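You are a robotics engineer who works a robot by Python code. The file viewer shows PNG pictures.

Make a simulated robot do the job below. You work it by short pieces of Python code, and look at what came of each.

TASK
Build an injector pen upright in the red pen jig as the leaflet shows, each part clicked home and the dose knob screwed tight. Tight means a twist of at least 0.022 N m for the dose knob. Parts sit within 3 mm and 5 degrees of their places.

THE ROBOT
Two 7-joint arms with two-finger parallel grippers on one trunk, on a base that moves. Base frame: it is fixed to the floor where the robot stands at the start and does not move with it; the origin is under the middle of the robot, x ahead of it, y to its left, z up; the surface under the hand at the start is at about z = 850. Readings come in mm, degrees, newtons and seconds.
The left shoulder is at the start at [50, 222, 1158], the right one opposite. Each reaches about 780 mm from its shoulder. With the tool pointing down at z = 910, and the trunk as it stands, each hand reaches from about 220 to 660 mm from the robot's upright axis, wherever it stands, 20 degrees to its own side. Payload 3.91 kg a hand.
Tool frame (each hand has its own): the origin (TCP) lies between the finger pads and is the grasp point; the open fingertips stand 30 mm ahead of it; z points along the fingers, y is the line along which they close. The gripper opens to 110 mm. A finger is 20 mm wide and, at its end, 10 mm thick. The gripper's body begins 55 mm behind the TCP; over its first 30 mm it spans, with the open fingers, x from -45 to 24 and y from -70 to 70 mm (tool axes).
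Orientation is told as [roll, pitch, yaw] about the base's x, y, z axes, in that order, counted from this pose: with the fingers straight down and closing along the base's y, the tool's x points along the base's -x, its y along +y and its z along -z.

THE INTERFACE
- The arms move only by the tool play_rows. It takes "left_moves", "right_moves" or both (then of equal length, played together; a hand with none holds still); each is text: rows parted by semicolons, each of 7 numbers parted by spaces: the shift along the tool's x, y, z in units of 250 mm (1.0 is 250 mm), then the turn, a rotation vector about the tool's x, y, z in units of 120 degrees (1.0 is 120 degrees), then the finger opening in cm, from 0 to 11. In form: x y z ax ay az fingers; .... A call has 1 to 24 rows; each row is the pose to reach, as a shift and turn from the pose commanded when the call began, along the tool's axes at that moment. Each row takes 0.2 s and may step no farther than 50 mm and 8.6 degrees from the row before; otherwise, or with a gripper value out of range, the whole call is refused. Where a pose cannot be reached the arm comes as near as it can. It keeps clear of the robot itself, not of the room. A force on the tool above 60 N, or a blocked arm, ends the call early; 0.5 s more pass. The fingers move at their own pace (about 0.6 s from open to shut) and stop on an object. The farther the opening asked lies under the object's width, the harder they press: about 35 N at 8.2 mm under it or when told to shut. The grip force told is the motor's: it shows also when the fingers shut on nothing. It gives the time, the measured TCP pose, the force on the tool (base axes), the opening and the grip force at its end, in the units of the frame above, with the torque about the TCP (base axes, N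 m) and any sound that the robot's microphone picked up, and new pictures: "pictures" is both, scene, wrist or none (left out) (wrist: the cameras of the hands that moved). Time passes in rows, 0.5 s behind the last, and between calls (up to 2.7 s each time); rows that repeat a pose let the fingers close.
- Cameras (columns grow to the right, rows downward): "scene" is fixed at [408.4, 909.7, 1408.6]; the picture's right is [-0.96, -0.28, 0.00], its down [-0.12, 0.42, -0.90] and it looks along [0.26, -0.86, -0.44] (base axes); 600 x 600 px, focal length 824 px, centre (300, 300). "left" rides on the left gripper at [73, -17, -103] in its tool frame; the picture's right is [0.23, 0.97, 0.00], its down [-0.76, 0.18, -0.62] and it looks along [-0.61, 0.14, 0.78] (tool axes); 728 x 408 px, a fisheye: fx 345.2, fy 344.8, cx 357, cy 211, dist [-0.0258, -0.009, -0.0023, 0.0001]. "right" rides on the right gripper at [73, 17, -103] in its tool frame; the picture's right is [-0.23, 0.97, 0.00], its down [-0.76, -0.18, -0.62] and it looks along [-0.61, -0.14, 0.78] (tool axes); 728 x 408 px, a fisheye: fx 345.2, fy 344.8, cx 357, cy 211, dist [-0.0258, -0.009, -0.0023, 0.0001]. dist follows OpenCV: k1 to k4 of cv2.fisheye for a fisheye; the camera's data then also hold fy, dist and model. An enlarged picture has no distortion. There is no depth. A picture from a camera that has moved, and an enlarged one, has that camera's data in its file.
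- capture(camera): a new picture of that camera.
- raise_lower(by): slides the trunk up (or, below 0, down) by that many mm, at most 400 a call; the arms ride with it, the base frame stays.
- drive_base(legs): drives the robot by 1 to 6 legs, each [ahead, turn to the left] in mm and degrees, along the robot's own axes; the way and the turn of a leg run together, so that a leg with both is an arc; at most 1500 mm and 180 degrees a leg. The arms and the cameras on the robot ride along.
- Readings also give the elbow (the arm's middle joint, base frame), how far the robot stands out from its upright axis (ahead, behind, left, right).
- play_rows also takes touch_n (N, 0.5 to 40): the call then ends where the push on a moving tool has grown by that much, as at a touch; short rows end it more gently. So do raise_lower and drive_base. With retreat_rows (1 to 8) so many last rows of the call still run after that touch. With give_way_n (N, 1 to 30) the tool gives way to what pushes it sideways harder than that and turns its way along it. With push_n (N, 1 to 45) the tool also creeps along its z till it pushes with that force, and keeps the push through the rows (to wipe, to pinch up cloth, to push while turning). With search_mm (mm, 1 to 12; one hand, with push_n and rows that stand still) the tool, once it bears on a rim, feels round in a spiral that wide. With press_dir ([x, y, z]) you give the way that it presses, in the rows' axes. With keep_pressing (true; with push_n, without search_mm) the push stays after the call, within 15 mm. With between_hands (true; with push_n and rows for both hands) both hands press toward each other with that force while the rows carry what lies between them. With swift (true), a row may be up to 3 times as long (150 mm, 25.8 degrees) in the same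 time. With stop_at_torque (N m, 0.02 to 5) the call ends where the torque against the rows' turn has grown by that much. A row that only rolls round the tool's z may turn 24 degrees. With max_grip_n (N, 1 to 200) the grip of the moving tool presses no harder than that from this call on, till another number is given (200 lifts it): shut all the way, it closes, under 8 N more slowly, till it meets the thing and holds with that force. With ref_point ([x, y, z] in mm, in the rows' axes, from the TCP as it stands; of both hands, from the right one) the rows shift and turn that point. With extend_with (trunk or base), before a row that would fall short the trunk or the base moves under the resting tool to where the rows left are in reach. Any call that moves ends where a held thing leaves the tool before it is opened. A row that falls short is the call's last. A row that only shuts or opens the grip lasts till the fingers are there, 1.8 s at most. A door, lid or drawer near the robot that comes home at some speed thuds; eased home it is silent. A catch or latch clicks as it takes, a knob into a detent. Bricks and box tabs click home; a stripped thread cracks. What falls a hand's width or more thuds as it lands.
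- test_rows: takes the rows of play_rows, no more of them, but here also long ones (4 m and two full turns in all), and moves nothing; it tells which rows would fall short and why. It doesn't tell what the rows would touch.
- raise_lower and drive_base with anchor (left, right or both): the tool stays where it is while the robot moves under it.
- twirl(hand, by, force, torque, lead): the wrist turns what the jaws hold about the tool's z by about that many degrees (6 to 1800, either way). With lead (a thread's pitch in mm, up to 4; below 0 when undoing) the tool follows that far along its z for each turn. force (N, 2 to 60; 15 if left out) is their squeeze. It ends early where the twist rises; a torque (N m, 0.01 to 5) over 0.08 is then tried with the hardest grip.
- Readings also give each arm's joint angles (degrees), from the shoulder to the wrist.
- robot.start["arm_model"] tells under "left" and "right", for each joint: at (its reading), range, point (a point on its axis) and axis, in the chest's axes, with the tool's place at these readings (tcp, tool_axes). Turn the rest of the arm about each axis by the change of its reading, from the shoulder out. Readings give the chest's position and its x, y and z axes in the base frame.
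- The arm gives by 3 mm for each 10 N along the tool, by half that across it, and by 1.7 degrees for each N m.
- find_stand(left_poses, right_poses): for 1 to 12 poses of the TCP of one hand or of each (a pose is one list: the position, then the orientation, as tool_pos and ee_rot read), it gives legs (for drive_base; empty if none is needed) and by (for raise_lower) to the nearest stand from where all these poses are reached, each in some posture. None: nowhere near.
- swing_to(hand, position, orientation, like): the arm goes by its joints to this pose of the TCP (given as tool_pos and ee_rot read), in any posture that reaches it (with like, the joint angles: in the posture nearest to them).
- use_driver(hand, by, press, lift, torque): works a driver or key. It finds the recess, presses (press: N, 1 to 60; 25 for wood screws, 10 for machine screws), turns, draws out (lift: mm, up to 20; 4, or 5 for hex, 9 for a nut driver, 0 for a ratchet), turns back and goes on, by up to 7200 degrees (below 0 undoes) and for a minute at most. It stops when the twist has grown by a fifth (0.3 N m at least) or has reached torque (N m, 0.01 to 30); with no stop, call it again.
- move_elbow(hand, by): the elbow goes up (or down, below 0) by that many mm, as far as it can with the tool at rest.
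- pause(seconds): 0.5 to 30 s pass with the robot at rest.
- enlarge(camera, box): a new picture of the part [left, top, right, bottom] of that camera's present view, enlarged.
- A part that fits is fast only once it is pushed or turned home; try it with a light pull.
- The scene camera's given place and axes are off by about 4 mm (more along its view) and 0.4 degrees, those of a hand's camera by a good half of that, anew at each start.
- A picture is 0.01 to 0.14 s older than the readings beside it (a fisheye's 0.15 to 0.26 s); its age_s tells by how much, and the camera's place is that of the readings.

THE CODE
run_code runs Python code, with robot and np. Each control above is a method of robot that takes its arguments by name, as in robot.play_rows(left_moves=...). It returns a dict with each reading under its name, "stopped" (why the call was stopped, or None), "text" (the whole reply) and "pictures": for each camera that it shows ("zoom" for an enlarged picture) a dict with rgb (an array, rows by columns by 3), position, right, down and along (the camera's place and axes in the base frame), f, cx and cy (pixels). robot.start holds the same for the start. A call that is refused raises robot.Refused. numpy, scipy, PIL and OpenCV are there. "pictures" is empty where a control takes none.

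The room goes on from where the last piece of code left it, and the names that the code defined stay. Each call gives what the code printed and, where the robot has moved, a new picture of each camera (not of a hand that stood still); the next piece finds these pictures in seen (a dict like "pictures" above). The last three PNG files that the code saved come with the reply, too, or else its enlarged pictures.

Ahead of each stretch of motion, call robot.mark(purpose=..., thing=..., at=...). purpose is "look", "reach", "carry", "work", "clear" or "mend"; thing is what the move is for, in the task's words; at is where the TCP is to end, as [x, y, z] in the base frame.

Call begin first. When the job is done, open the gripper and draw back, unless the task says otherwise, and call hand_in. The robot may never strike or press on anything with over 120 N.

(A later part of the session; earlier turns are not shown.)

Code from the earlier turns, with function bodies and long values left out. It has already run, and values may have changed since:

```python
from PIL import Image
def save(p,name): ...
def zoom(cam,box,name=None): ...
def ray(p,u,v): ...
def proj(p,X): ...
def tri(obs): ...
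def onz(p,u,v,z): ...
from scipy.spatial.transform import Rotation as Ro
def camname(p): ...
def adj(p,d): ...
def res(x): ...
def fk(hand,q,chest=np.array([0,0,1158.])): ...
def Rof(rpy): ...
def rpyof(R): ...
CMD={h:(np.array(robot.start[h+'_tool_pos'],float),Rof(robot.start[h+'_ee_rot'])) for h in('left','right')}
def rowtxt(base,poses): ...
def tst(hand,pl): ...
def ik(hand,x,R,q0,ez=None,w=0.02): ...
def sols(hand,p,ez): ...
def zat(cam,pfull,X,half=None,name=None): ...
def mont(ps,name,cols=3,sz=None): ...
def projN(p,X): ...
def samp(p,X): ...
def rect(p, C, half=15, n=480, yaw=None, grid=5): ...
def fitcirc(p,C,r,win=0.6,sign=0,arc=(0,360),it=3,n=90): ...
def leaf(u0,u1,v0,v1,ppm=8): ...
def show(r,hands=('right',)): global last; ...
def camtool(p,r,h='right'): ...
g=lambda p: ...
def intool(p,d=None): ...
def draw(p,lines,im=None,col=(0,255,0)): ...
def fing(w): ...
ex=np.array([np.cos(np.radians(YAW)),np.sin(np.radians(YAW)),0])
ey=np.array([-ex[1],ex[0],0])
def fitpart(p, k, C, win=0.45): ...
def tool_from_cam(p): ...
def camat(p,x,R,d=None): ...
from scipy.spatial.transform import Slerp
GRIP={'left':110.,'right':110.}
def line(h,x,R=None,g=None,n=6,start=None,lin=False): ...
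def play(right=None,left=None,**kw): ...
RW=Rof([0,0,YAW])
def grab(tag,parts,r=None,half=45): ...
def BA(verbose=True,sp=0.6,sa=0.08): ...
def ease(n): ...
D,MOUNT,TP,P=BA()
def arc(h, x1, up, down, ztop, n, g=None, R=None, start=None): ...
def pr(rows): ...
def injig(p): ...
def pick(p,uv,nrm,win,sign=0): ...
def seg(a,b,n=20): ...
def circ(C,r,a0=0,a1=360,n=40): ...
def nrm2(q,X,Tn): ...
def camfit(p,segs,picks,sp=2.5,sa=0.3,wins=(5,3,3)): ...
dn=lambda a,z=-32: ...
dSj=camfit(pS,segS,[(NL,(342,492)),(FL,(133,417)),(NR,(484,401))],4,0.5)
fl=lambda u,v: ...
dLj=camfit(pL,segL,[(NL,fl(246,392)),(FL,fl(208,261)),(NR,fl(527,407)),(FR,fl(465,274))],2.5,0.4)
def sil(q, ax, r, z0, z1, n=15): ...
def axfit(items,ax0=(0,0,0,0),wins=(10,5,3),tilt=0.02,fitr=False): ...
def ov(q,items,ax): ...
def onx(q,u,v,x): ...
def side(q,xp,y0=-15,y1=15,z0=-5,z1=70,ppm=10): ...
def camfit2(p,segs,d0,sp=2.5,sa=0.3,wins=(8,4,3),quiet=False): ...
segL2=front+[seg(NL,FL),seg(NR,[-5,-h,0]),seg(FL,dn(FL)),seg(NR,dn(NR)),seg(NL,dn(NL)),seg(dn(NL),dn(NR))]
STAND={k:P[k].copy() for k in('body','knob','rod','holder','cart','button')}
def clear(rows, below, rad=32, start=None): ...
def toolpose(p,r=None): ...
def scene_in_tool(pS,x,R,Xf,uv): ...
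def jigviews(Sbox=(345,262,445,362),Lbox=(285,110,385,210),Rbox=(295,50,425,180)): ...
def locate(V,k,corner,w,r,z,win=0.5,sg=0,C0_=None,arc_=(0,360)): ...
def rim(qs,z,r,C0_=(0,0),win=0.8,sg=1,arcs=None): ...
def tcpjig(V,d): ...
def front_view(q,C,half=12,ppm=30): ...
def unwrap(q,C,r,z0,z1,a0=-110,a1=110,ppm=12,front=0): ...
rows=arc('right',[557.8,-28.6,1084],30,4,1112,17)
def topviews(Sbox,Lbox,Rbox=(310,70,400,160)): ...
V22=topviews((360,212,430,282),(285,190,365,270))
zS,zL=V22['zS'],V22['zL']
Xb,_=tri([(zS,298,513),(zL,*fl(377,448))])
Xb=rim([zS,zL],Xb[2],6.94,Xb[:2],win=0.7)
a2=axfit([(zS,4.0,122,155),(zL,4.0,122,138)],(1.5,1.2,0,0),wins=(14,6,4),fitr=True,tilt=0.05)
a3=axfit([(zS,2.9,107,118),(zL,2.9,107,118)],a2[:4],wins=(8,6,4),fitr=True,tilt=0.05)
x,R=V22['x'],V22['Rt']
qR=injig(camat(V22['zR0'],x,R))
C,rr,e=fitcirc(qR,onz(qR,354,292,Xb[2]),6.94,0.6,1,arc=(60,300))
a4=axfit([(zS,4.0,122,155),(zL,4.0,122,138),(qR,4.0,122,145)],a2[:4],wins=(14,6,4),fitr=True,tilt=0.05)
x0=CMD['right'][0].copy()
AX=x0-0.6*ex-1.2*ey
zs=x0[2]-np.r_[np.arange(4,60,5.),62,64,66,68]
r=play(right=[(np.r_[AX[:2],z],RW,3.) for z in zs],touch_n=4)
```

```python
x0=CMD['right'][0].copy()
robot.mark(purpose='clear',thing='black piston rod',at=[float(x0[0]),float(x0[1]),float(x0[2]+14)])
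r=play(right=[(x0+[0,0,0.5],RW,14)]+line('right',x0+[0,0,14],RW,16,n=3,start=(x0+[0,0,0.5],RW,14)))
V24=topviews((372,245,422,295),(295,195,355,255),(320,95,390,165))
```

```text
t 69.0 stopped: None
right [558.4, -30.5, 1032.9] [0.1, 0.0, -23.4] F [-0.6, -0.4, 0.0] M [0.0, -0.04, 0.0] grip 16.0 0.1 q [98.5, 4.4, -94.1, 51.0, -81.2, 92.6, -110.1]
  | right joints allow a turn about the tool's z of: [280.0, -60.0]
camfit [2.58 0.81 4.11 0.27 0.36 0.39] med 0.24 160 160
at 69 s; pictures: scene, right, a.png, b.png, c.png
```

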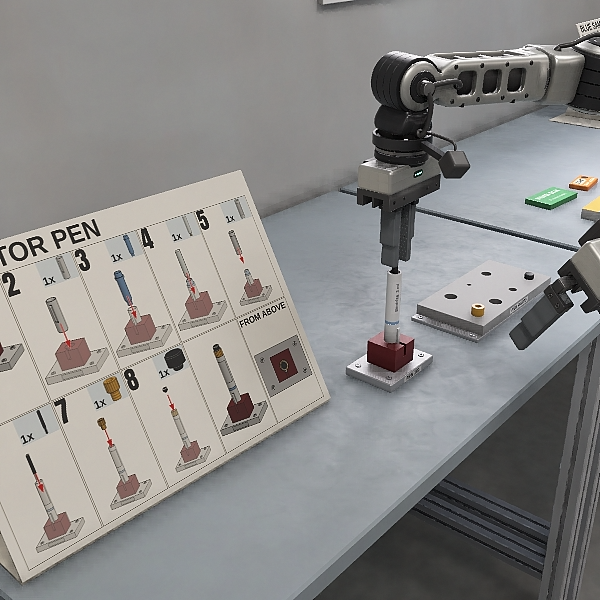

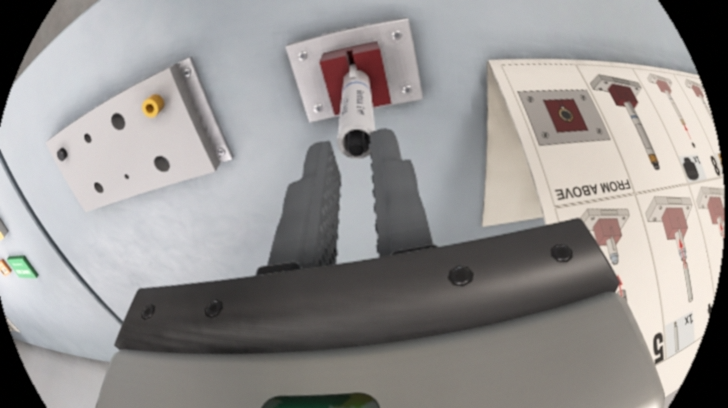

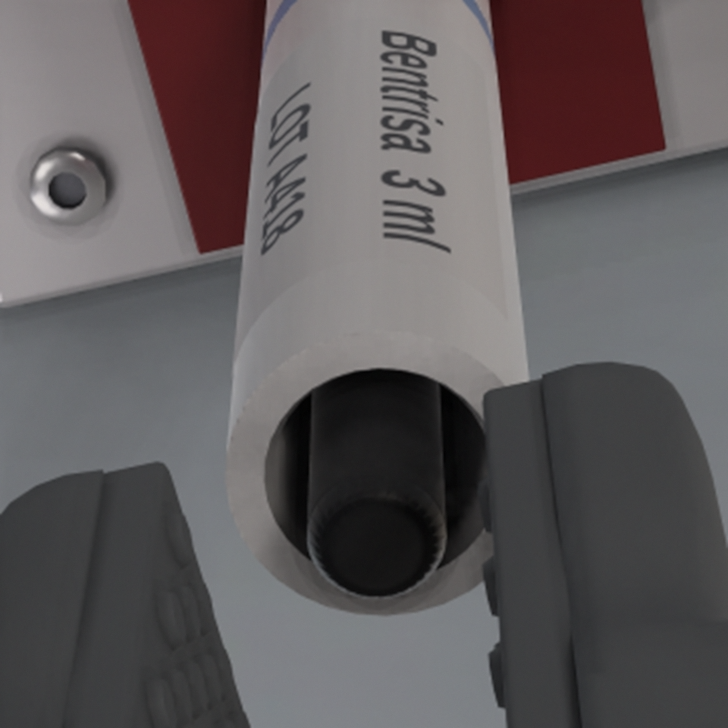

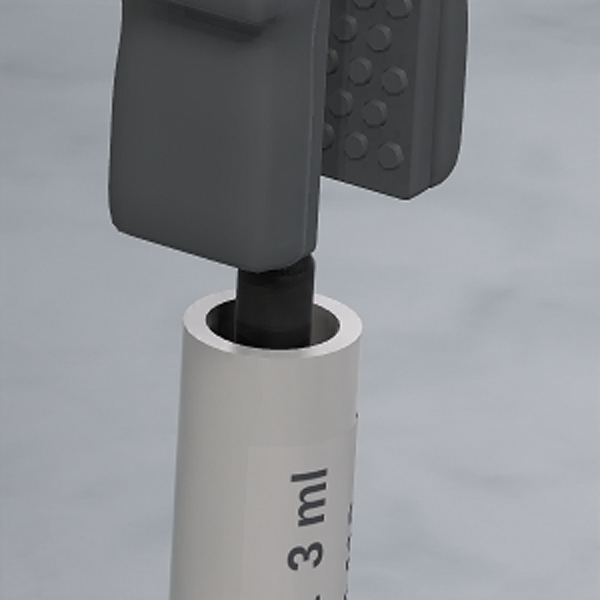

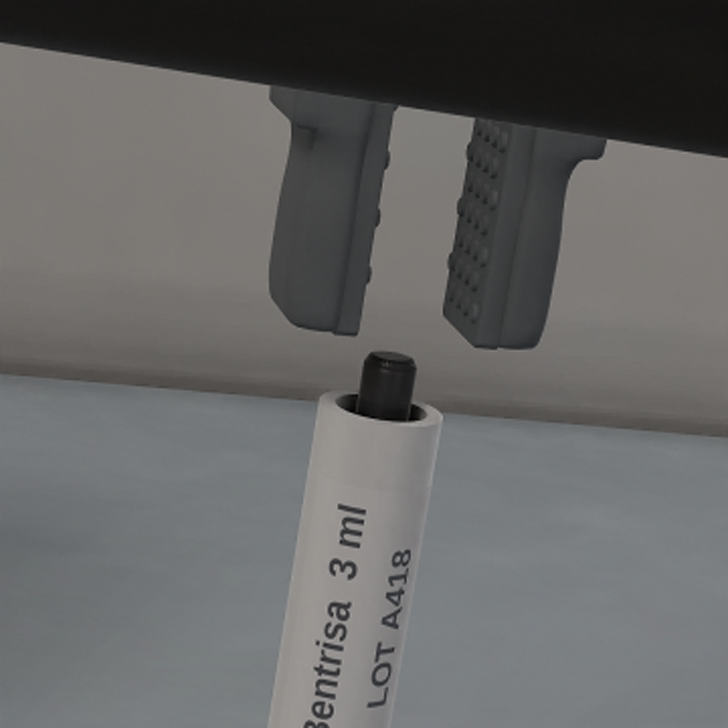

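```python
im=leaf(-299,-281,66,84,40); Image.fromarray(im).save('a.png')
zS,zL=V24['zS'],V24['zL']
Xb,_=tri([(zS,273,323),(zL,*fl(381,408))]); print(Xb,_)
o,d=ray(zL,*fl(391,356)); t=((Xb-o)[:2]@d[:2])/(d[:2]@d[:2]); print(o+t*d)
p=zoom('left',[575,150,635,210]); Image.fromarray(p['rgb'][::-1,::-1]).save('c.png')
```

```text
[ 6.04986342e-02 -1.84997955e-01  9.64718353e+01] [0.15, 0.15]
[-1.63812142e-02 -4.69475032e-01  1.04753456e+02]
at 69 s; pictures: a.png, c.png
```

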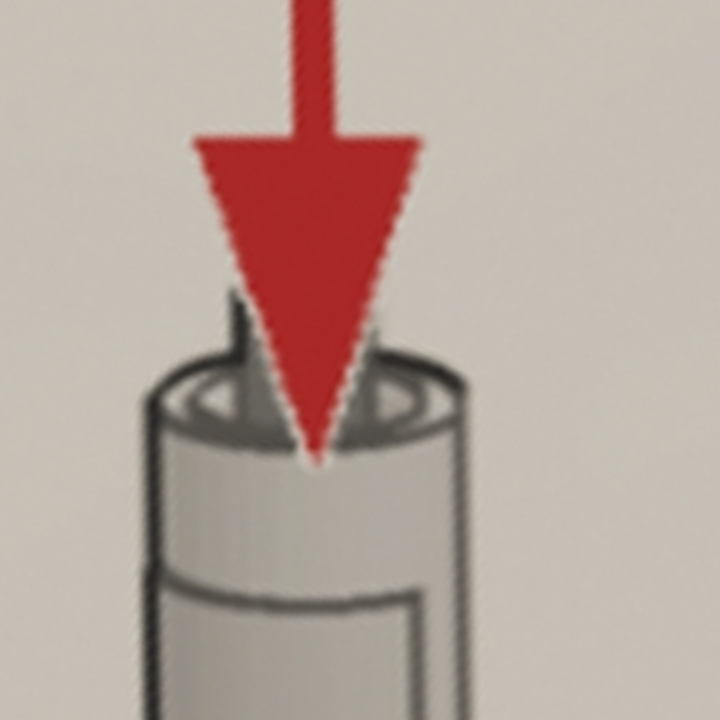

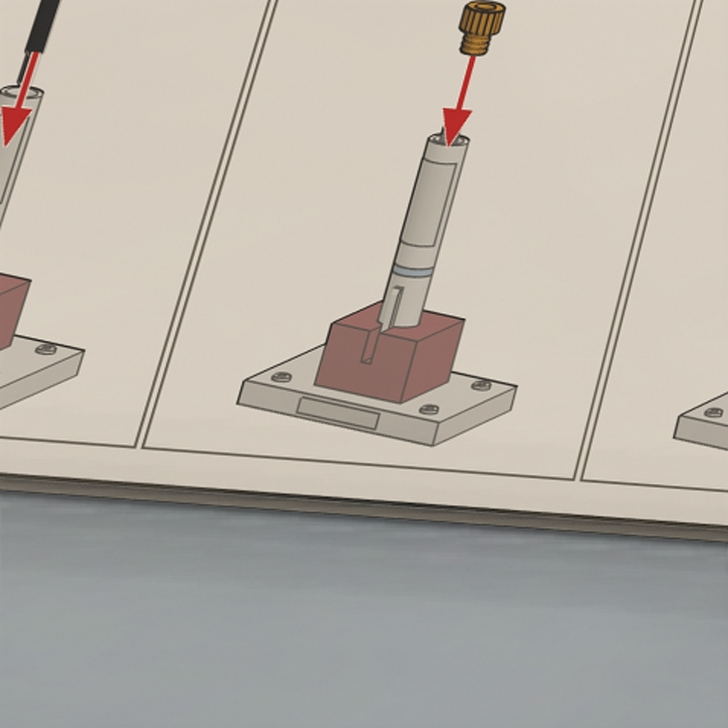

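```python
STAND['pen']=np.array([559,-29,999.3])
def bow(x1,b,c,n,g=None,R=None,down=5,up=0):
    x0,Ra=CMD['right']; g0=GRIP['right']; R=Ra if R is None else R; g=g0 if g is None else g; x1=np.array(x1,float)
    a=x0+[0,0,up]; d=x1+[0,0,down]; b=np.array(b,float); c=np.array(c,float); t=np.linspace(0,1,200)[:,None]
    pts=np.vstack([np.linspace(x0,a,30)[:-1],(1-t)**3*a+3*t*(1-t)**2*b+3*t*t*(1-t)*c+t**3*d,np.linspace(d,x1,30)[1:]])
    dd=np.diff(pts,axis=0); L=np.r_[0,np.cumsum(np.sqrt(dd[:,0]**2+dd[:,1]**2+(1.4*dd[:,2])**2)+1e-9)]
    tt=np.arange(1,n+1)/n; S=0.5*ease(n)+0.5*(tt**3*(10-15*tt+6*tt*tt)); sl=Slerp([0,1],Ro.from_matrix(np.array([Ra,R])))
    return [(np.array([np.interp(s_*L[-1],L,pts[:,i]) for i in range(3)]),sl(min(s_,1)).as_matrix(),g0+(g-g0)*min(1,1.5*s_)) for s_ in S]
k=P['knob']; x0=CMD['right'][0]
rows=bow([k[0]-1.5,k[1]+0.8,920],[x0[0]-40,x0[1]-62,1052],[k[0],k[1],1010],12,g=30); clear(rows,30,rad=30); pr(rows)
robot.mark(purpose='reach',thing='dose knob',at=[459.5,-179.6,903])
r=play(right=rows)
V25={'S':zoom('scene',[445,265,515,335],'b.png'),'R':zoom('right',[300,85,420,205],'a.png')}
```

```text
clear {'knob': 6.2, 'pen': 4.1} max step 37.1
[[ 553.7  -34.2 1034.7   16.4]
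 [ 544.4  -48.7 1037.2   17.8]
 [ 529.5  -72.  1037.2   19.8]
 [ 511.1 -100.8 1031.    22.5]
 [ 492.6 -129.7 1017.    25.5]
 [ 477.4 -153.5  996.6   28.5]
 [ 467.2 -169.   973.4   30. ]
 [ 461.9 -176.7  952.    30. ]
 [ 460.  -179.3  935.4   30. ]
 [ 459.5 -179.6  925.2   30. ]
 [ 459.5 -179.6  920.7   30. ]
 [ 459.5 -179.6  920.    30. ]]
t 71.6 stopped: None
right [460.7, -181.2, 919.8] [0.1, 0.0, -23.4] F [-0.4, 1.0, -0.8] M [-0.02, -0.01, 0.0] grip 29.9 0.1 q [89.5, 41.7, -100.2, 97.6, -91.7, 79.5, -100.5]
  | right joints allow a turn about the tool's z of: [270.0, -70.0]
at 72 s; pictures: scene, right, b.png, a.png
```

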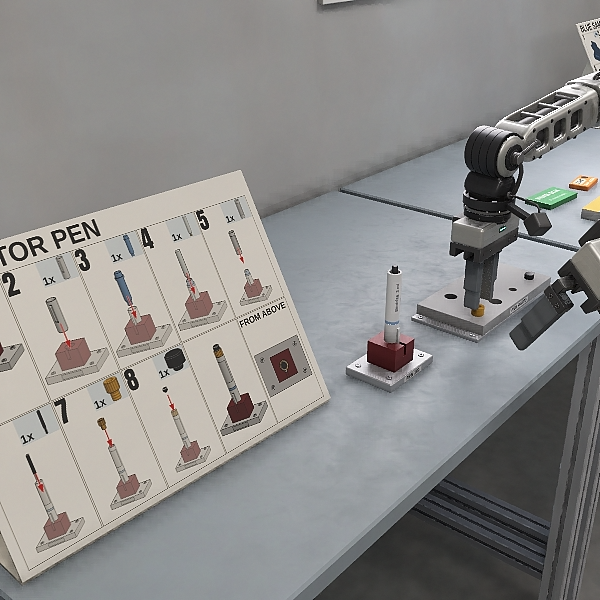

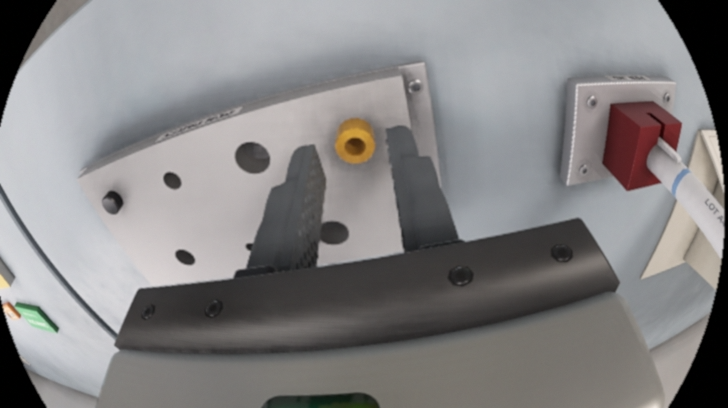

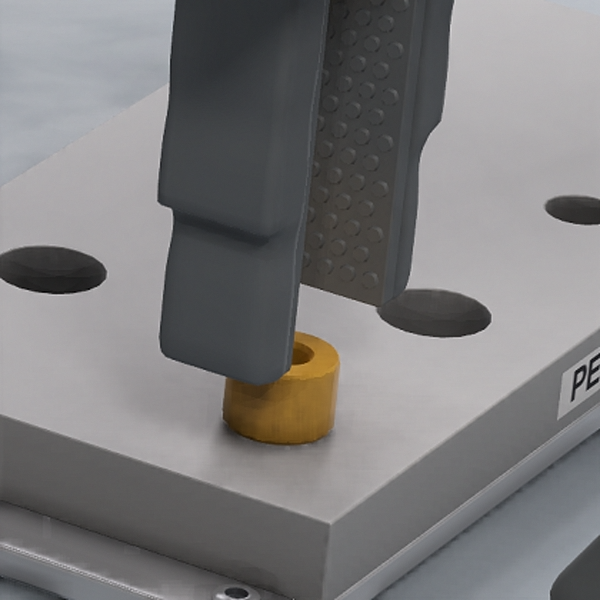

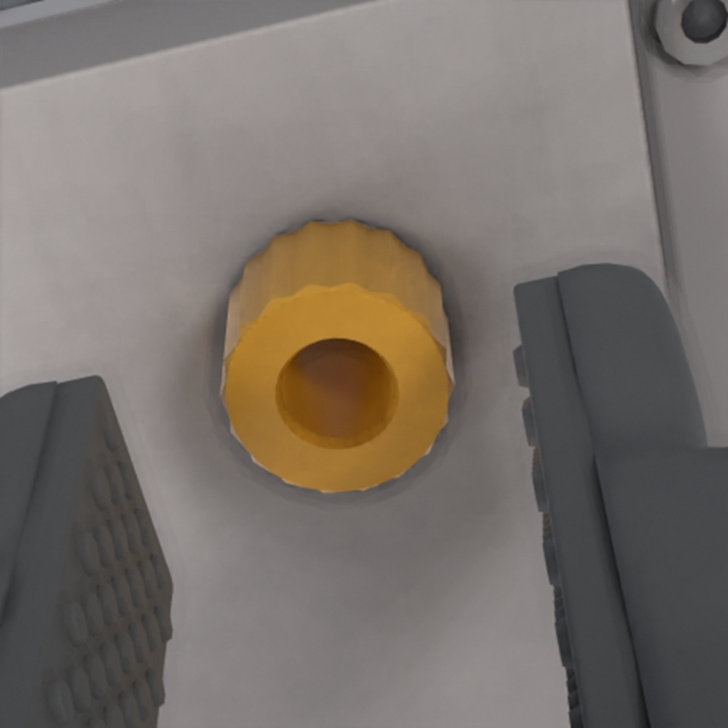

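```python
pt=intool(V25['R']); c=onz(pt,337,393,36); print(c)
X=locate(V25,'knob',(383,307),29.9,4.86,36,0.4,1,c)
```

```text
[ 1.20368981  0.49729145 36.        ]
ray fit [ 1.03  0.47 36.  ] 4.846 0.014 -> z by size 36.4
shift [ 0.08 -0.45 -0.8 ]
tri [ 1.16  0.6  35.21] [0.25, 0.25]  by map [ 0.54  0.59 36.2 ]
at 72 s; pictures: a.png
```

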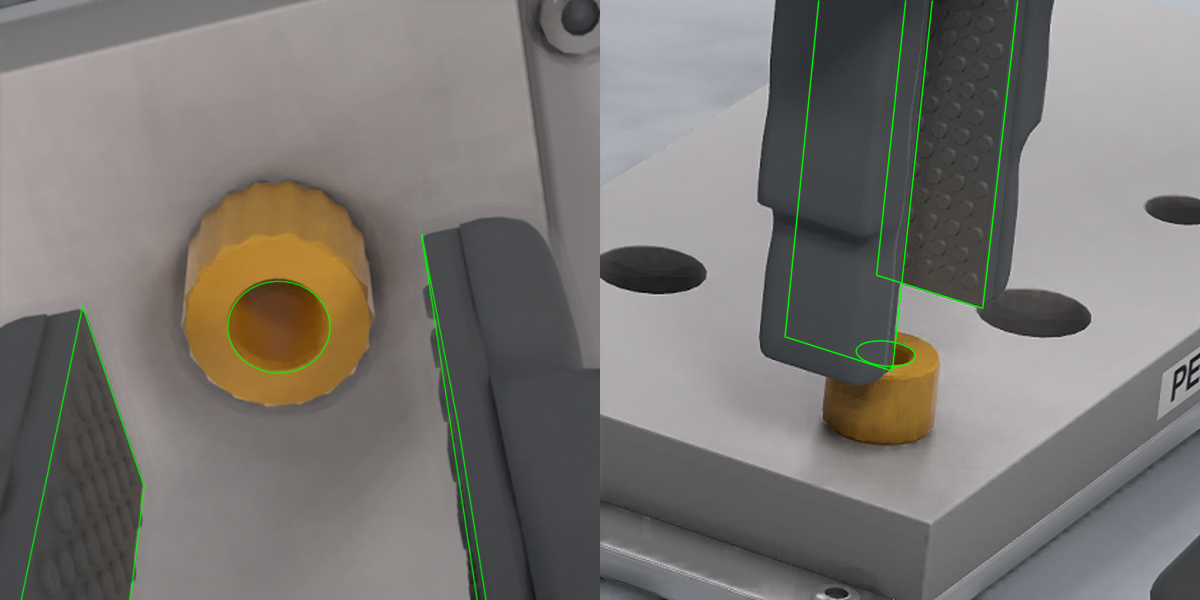

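```python
tg=CMD['right'][0]+RW@np.array([0.7,0.5,16.0]); print(tg)
rows=line('right',tg,RW,26,n=4); rows.append((tg,RW,13.0))
robot.mark(purpose='reach',thing='dose knob',at=[float(a) for a in tg])
r=play(right=rows)
V26={'S':zoom('scene',[445,265,515,335],'b.png'),'R':zoom('right',[305,100,405,200],'a.png')}
pt=intool(V26['R'])
for z in(19,20): print(fitcirc(pt,[0,0,z],4.86,0.9,1))
```

```text
[ 459.04925211 -178.89847886  904.        ]
t 73.3 stopped: None
right [460.3, -180.1, 903.9] [0.1, 0.0, -23.4] F [-0.3, 0.3, 0.3] M [0.02, 0.01, -0.03] grip 17.6 17.3 q [87.8, 41.2, -100.8, 96.9, -93.2, 77.9, -100.4]
  | right joints allow a turn about the tool's z of: [270.0, -70.0]
(array([ 0.39851952,  0.10374502, 19.        ]), np.float64(4.855635721031333), np.float64(0.004247703571086836))
(array([-0.20045986, -0.04261207, 20.        ]), np.float64(4.89689173731096), np.float64(0.007490983447625776))
at 73 s; pictures: scene, right, b.png, a.png
```

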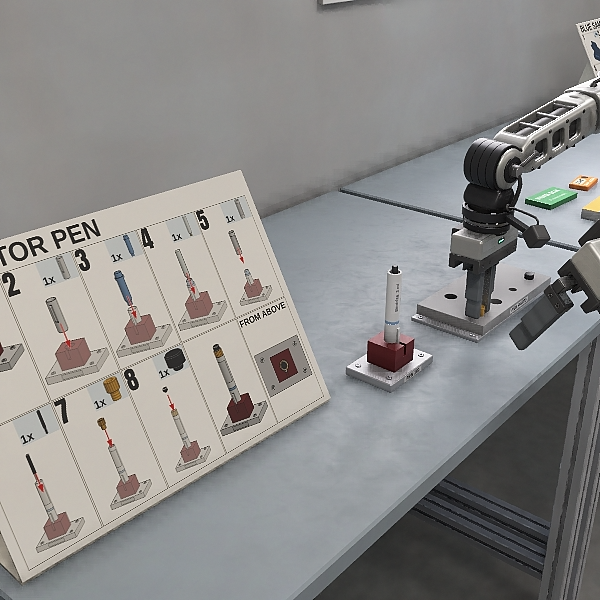

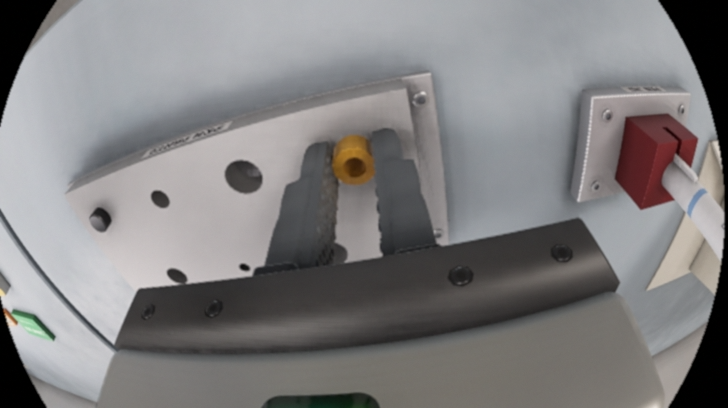

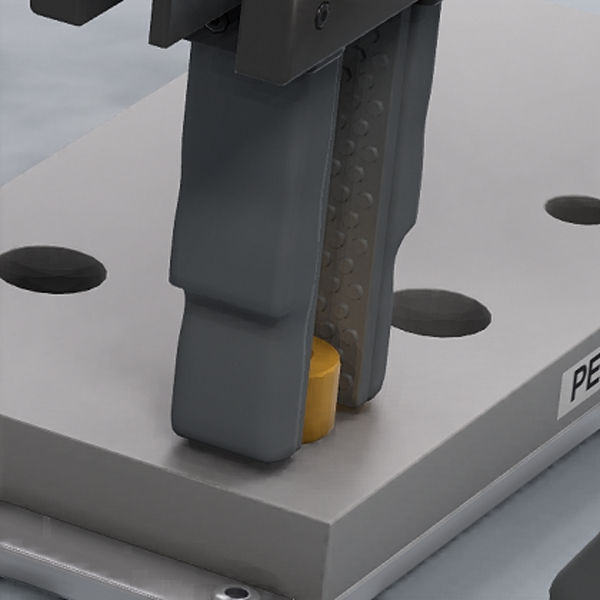

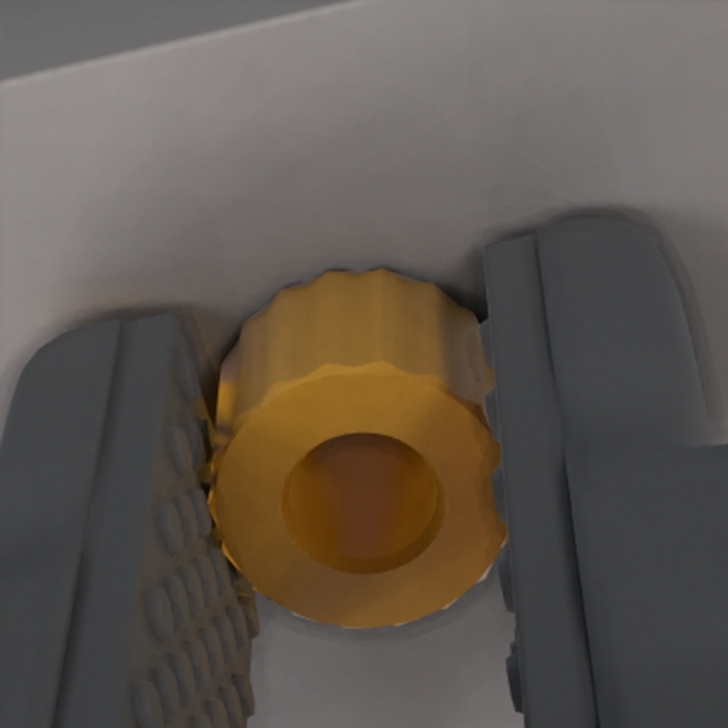

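```python
STAND.pop('knob'); x0=CMD['right'][0]
rows=bow([557.2,-29.2,1047.5],[x0[0],x0[1],1040],[548,-43,1085],14,down=3,up=20); clear(rows,45,rad=15); pr(rows)
robot.mark(purpose='carry',thing='dose knob',at=[557.2,-29.2,1028])
r=play(right=rows)
V27=topviews((372,232,422,282),(295,205,355,265),(315,85,395,165))
```

```text
clear {'pen': 3.2} max step 35.1
[[ 459.  -178.9  907.7   13. ]
 [ 459.  -178.9  918.8   13. ]
 [ 459.4 -178.4  936.6   13. ]
 [ 462.  -174.3  959.6   13. ]
 [ 468.5 -164.4  985.5   13. ]
 [ 479.6 -147.5 1011.    13. ]
 [ 494.5 -124.8 1033.    13. ]
 [ 511.5  -98.9 1049.4   13. ]
 [ 528.4  -73.1 1059.1   13. ]
 [ 543.   -50.8 1061.8   13. ]
 [ 553.   -35.6 1057.8   13. ]
 [ 556.9  -29.6 1051.5   13. ]
 [ 557.2  -29.2 1048.1   13. ]
 [ 557.2  -29.2 1047.5   13. ]]
t 76.4 stopped: None
right [556.9, -31.3, 1047.4] [0.1, 0.0, -23.4] F [-0.1, 0.4, 0.6] M [0.03, 0.01, 0.04] grip 17.6 17.8 q [98.7, 4.4, -91.9, 50.7, -82.5, 94.4, -110.1]
  | right joints allow a turn about the tool's z of: [280.0, -60.0]
camfit [2.59 0.92 3.89 0.25 0.35 0.39] med 0.25 160 160
at 76 s; pictures: scene, right, a.png, b.png, c.png
```

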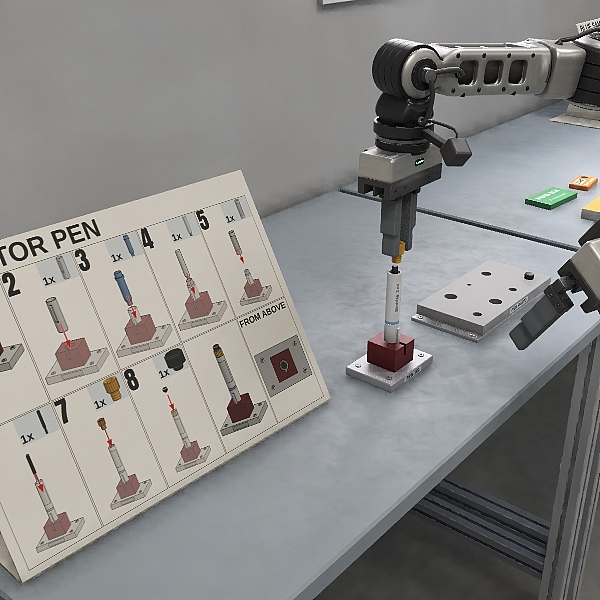

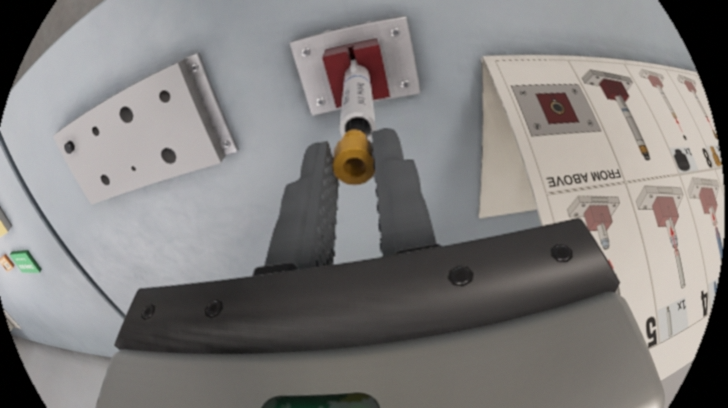

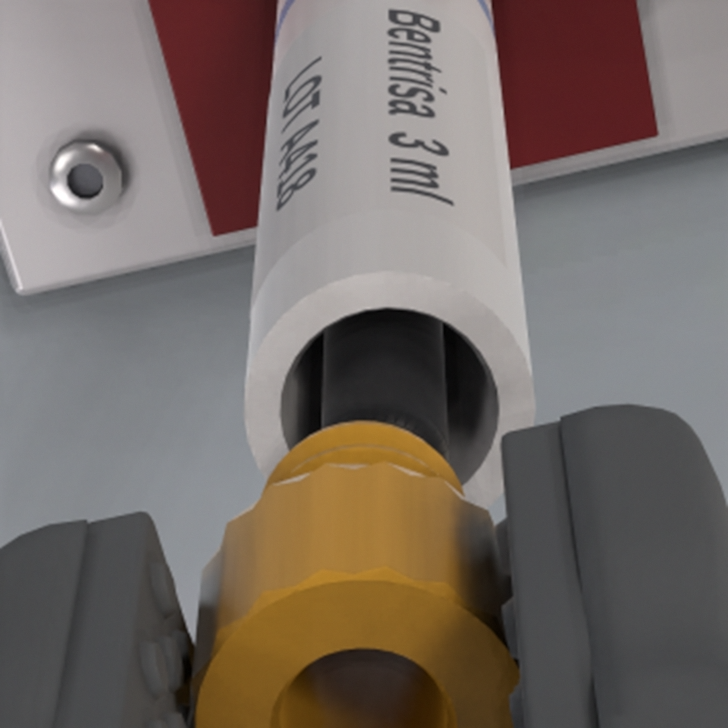

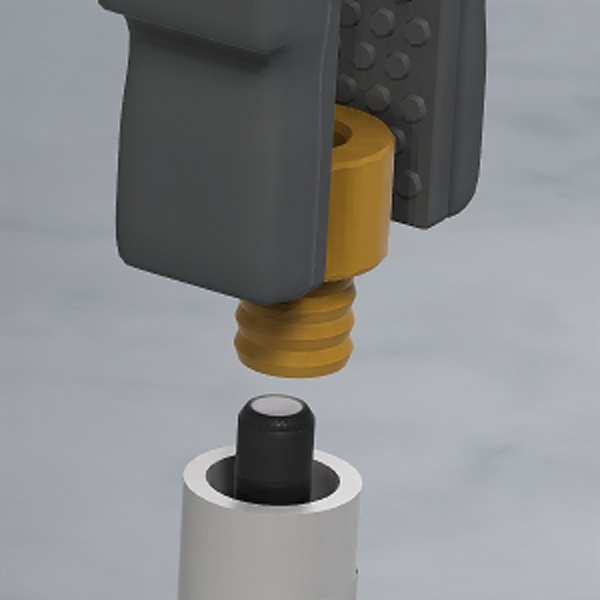

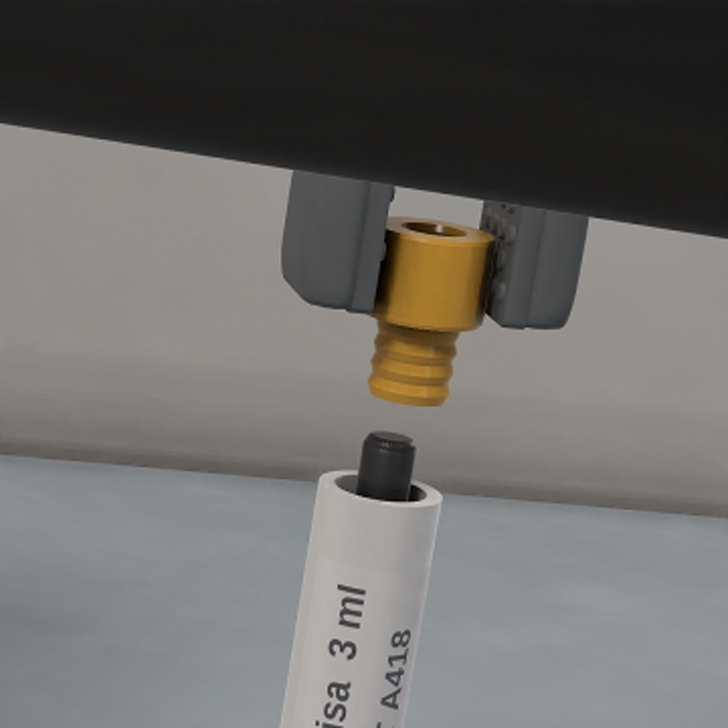

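```python
zS,zL=V27['zS'],V27['zL']
Xb,_=tri([(zS,273,480),(zL,*fl(381,489))]); print('body',Xb.round(2),_)
Xr,_=tri([(zS,277,405),(zL,*fl(390,437))]); print('rod',Xr.round(2),_)
Xk,_=tri([(zS,293.5,345),(zL,*fl(409,389))]); print('lowest crest',Xk.round(2),_)
x,R=V27['x'],V27['Rt']; zr=zoom('right',[310,100,400,190]); qR=injig(camat(zr,x,R)); C,rr,e=fitcirc(qR,onz(qR,*proj(qR,onz(injig(camat(V27['zR0'],x,R)),390,402,96.45)),96.45),6.94,0.6,1,arc=(95,265)); print(C,rr)
qR['position']=qR['position']+(np.r_[Xb[:2],96.45]-C)
Ck,rr,e=fitcirc(qR,[-1,-2,134.6],4.86,1.2,1,it=5); print(Ck,rr,e)
Xt,_=tri([(qR,*proj(qR,Ck)),(zL,*fl(439,229))]); print('knob top',Xt.round(2),_)
mont([front_view(zS,[-1,-1,114],18,18),front_view(zL,[-1,-1,114],18,18)],'a.png',2)
```

```text
body [ 0.13 -0.3  96.29] [0.14, 0.14]
rod [  0.27  -0.5  104.53] [0.04, 0.04]
lowest crest [ -0.63  -1.75 111.76] [0.52, 0.52]
[ 0.23090348  1.15623278 96.45      ] 6.941639127384501
[ -0.2024407  -1.7998776 134.6      ] 4.885063145039473 0.0352852237624009
knob top [ -1.46  -1.91 136.51] [0.4, 0.4]
at 76 s; pictures: a.png
```

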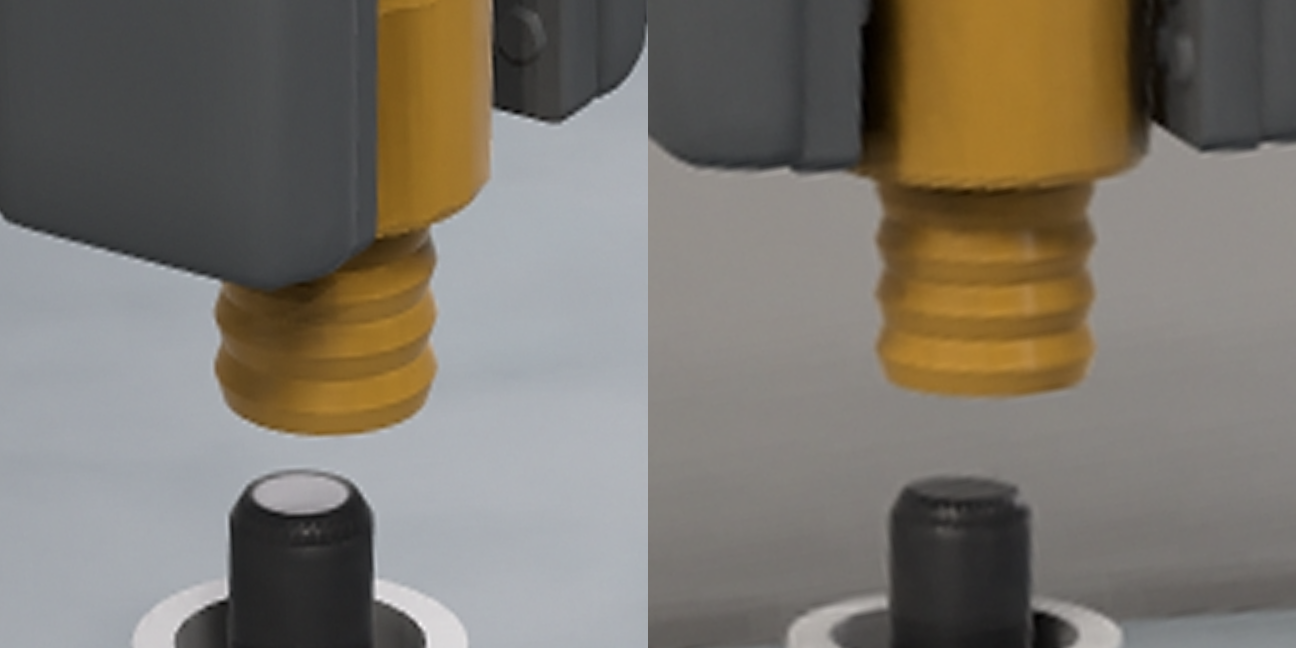

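```python
x0=CMD['right'][0].copy(); AX=x0+0.85*ex+1.5*ey
zs=x0[2]-np.r_[2,4.5,8,11.5,14,16,18,20,22,24,26,28]
robot.mark(purpose='carry',thing='dose knob',at=[float(AX[0]),float(AX[1]),float(x0[2]-20)])
r=play(right=[(np.r_[AX[:2],z],RW,13.) for z in zs],touch_n=3)
if r['stopped']: CMD['right']=(np.r_[AX[:2],r['right_tool_pos'][2]-0.6*r['right_force'][2]],RW)
V28=topviews((372,240,422,290),(295,200,355,260),(310,100,400,190))
```

```text
t 78.7 stopped: stopped in row 9 (right hand): the force on the tool changed by as much as was asked; the commanded pose now lies on the row's line, as far along as the tool got
right [559.0, -28.8, 1030.7] [0.1, 0.0, -23.4] F [-0.6, 0.6, 0.3] M [-0.01, 0.02, -0.02] grip 17.6 16.9 q [97.1, 4.2, -92.5, 50.6, -83.3, 92.9, -110.1]
  | right joints allow a turn about the tool's z of: [280.0, -60.0]
  | stopped in row 9 (right hand): the force on the tool changed by as much as was asked; the commanded pose now lies on the row's line, as far along as the tool got
camfit [2.62 0.95 3.89 0.26 0.33 0.38] med 0.24 160 160
at 79 s; pictures: scene, right, a.png, b.png, c.png
```

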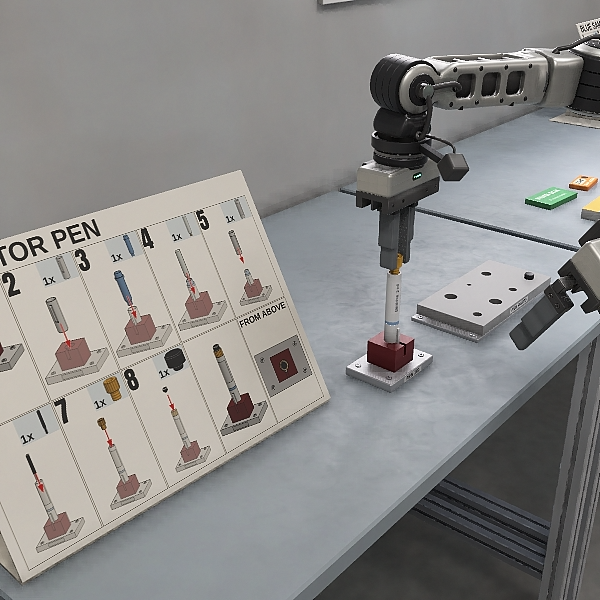

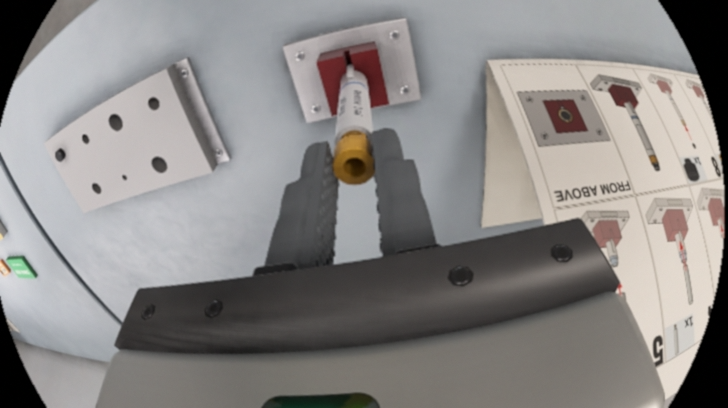

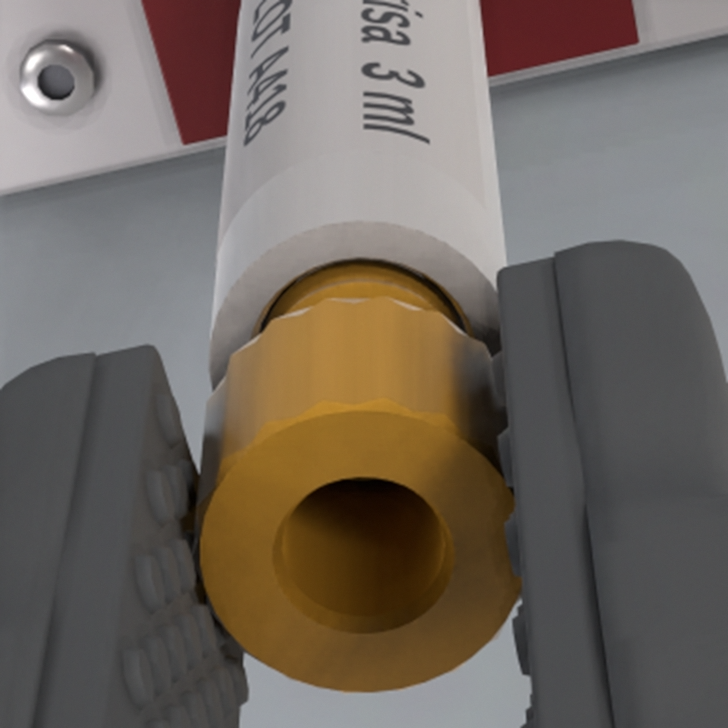

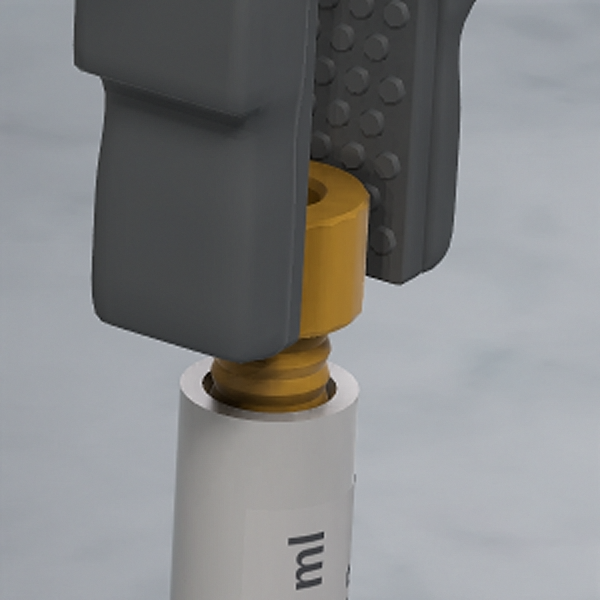

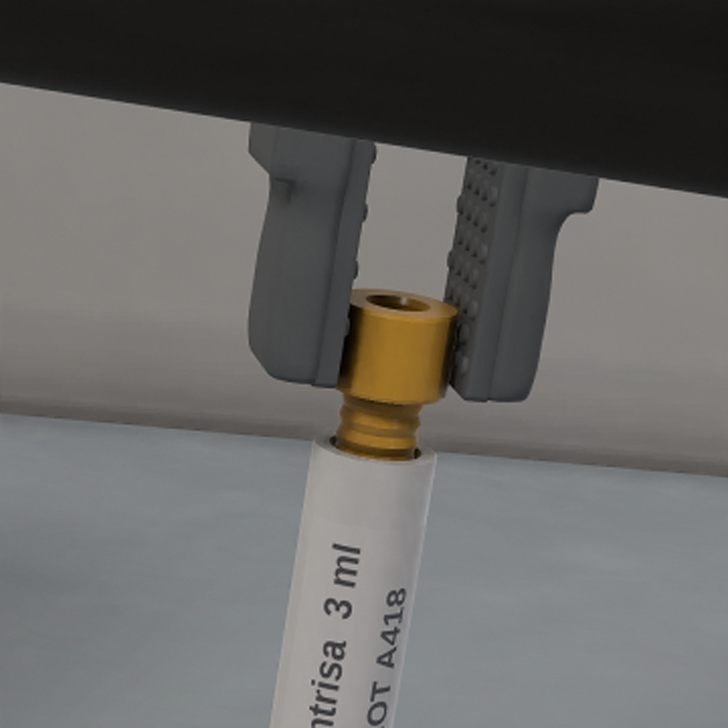

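```python
zS,zL=V28['zS'],V28['zL']
print('body',tri([(zS,269,393),(zL,*fl(375,448))]),'knob top',onz(zL,*fl(404,303),118.5))
robot.mark(purpose='work',thing='dose knob',at=[559.0,-28.8,1022])
r=robot.twirl(hand='right',by=720,force=8,torque=0.03,lead=3); show(r)
V29=topviews((372,240,422,290),(295,200,355,260),(310,100,400,190))
```

```text
body (array([-0.12508637,  0.73801377, 95.96109696]), [0.4, 0.4]) knob top [  0.98270406  -0.57384685 118.5       ]
t 113.7 stopped: None
right [558.7, -30.0, 1024.8] [0.2, -0.4, 156.5] F [0.4, -0.4, 0.0] M [-0.03, 0.0, 0.01] grip 29.1 0.1 q [96.4, 4.5, -92.3, 50.8, -83.6, 93.0, 69.9]
  | fingers rolled: 720.0
  | strokes: 5
camfit [2.64 0.86 3.98 0.26 0.36 0.39] med 0.25 160 160
at 114 s; pictures: scene, right, a.png, b.png, c.png
```

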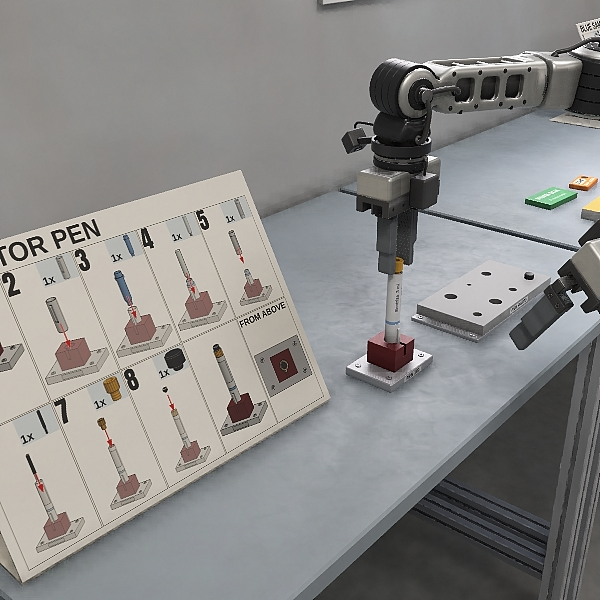

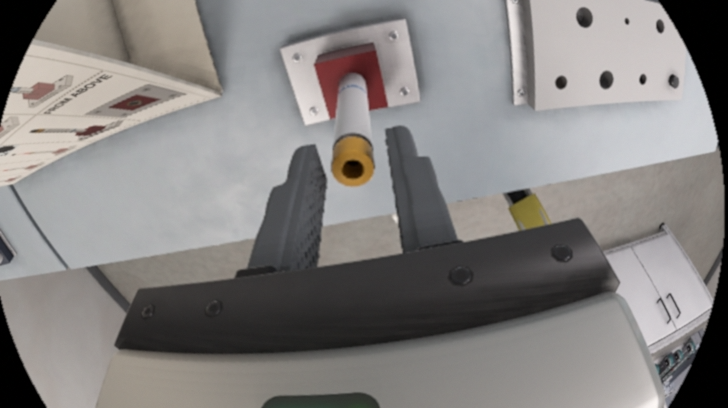

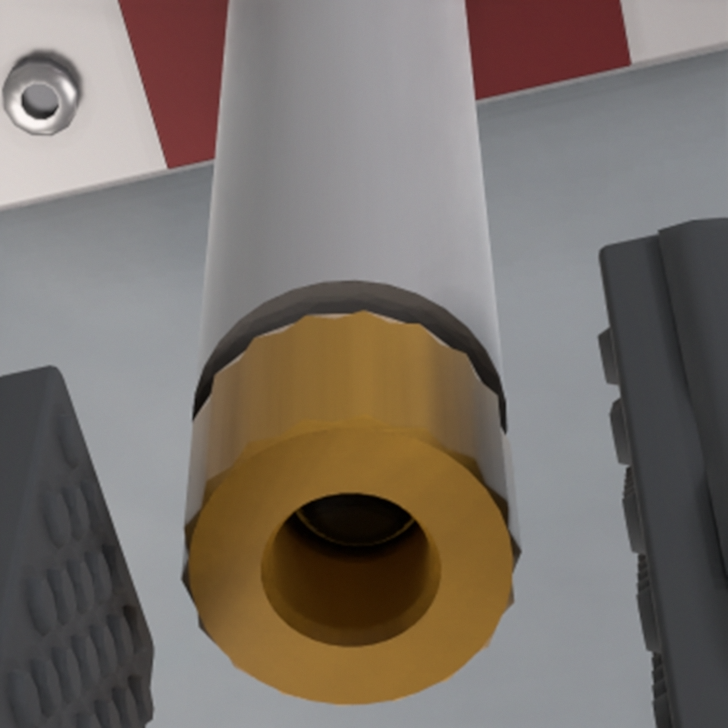

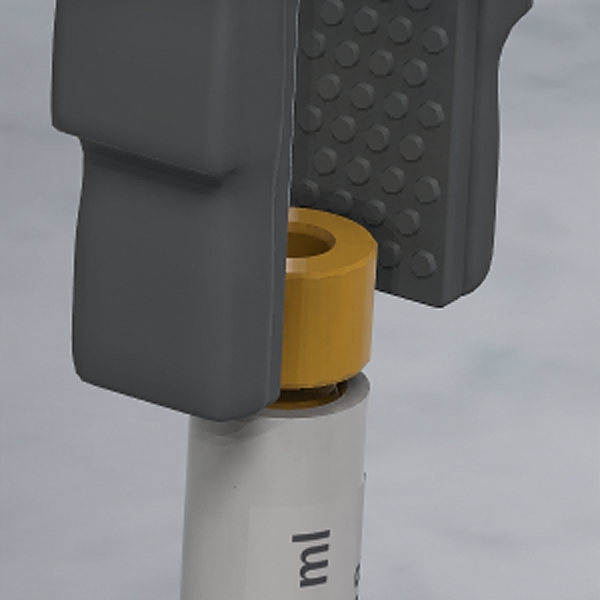

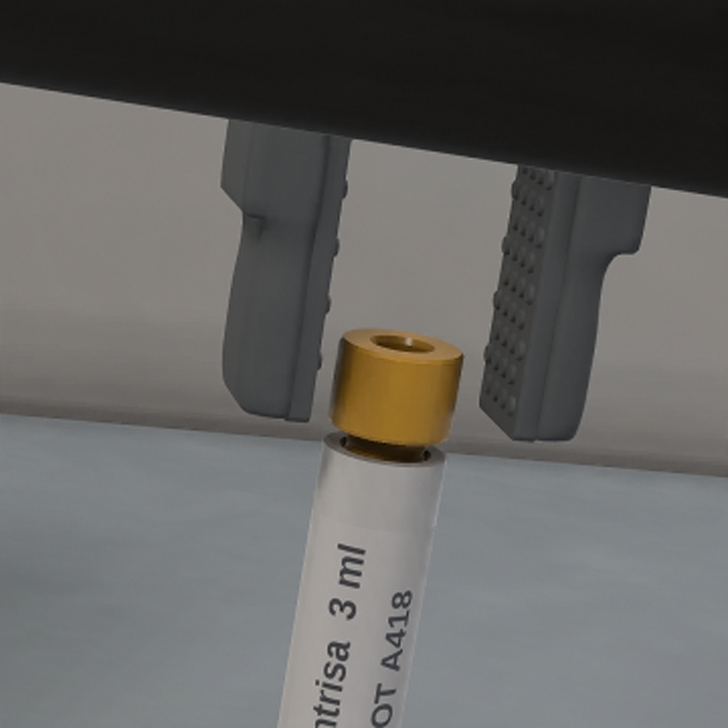

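```python
robot.mark(purpose='work',thing='dose knob',at=[558.7,-30.0,1021.8])
r=robot.twirl(hand='right',by=480,force=8,torque=0.035,lead=3); show(r)
V30=topviews((372,240,422,290),(295,200,355,260),(310,100,400,190))
```

```text
t 144.4 stopped: the twist at the wrist rose to the torque asked for
right [556.8, -29.6, 1022.6] [-0.1, -0.5, -163.6] F [0.4, -1.0, -0.2] M [0.04, -0.01, 0.0] grip 29.7 0.1 q [95.1, 4.4, -90.0, 51.0, -86.0, 93.8, 30.4]
  | fingers rolled: 372.0
  | strokes: 4
  | stopped: the twist at the wrist rose to the torque asked for
camfit [2.59 0.87 3.97 0.26 0.36 0.39] med 0.24 160 160
at 144 s; pictures: scene, right, a.png, b.png, c.png
```

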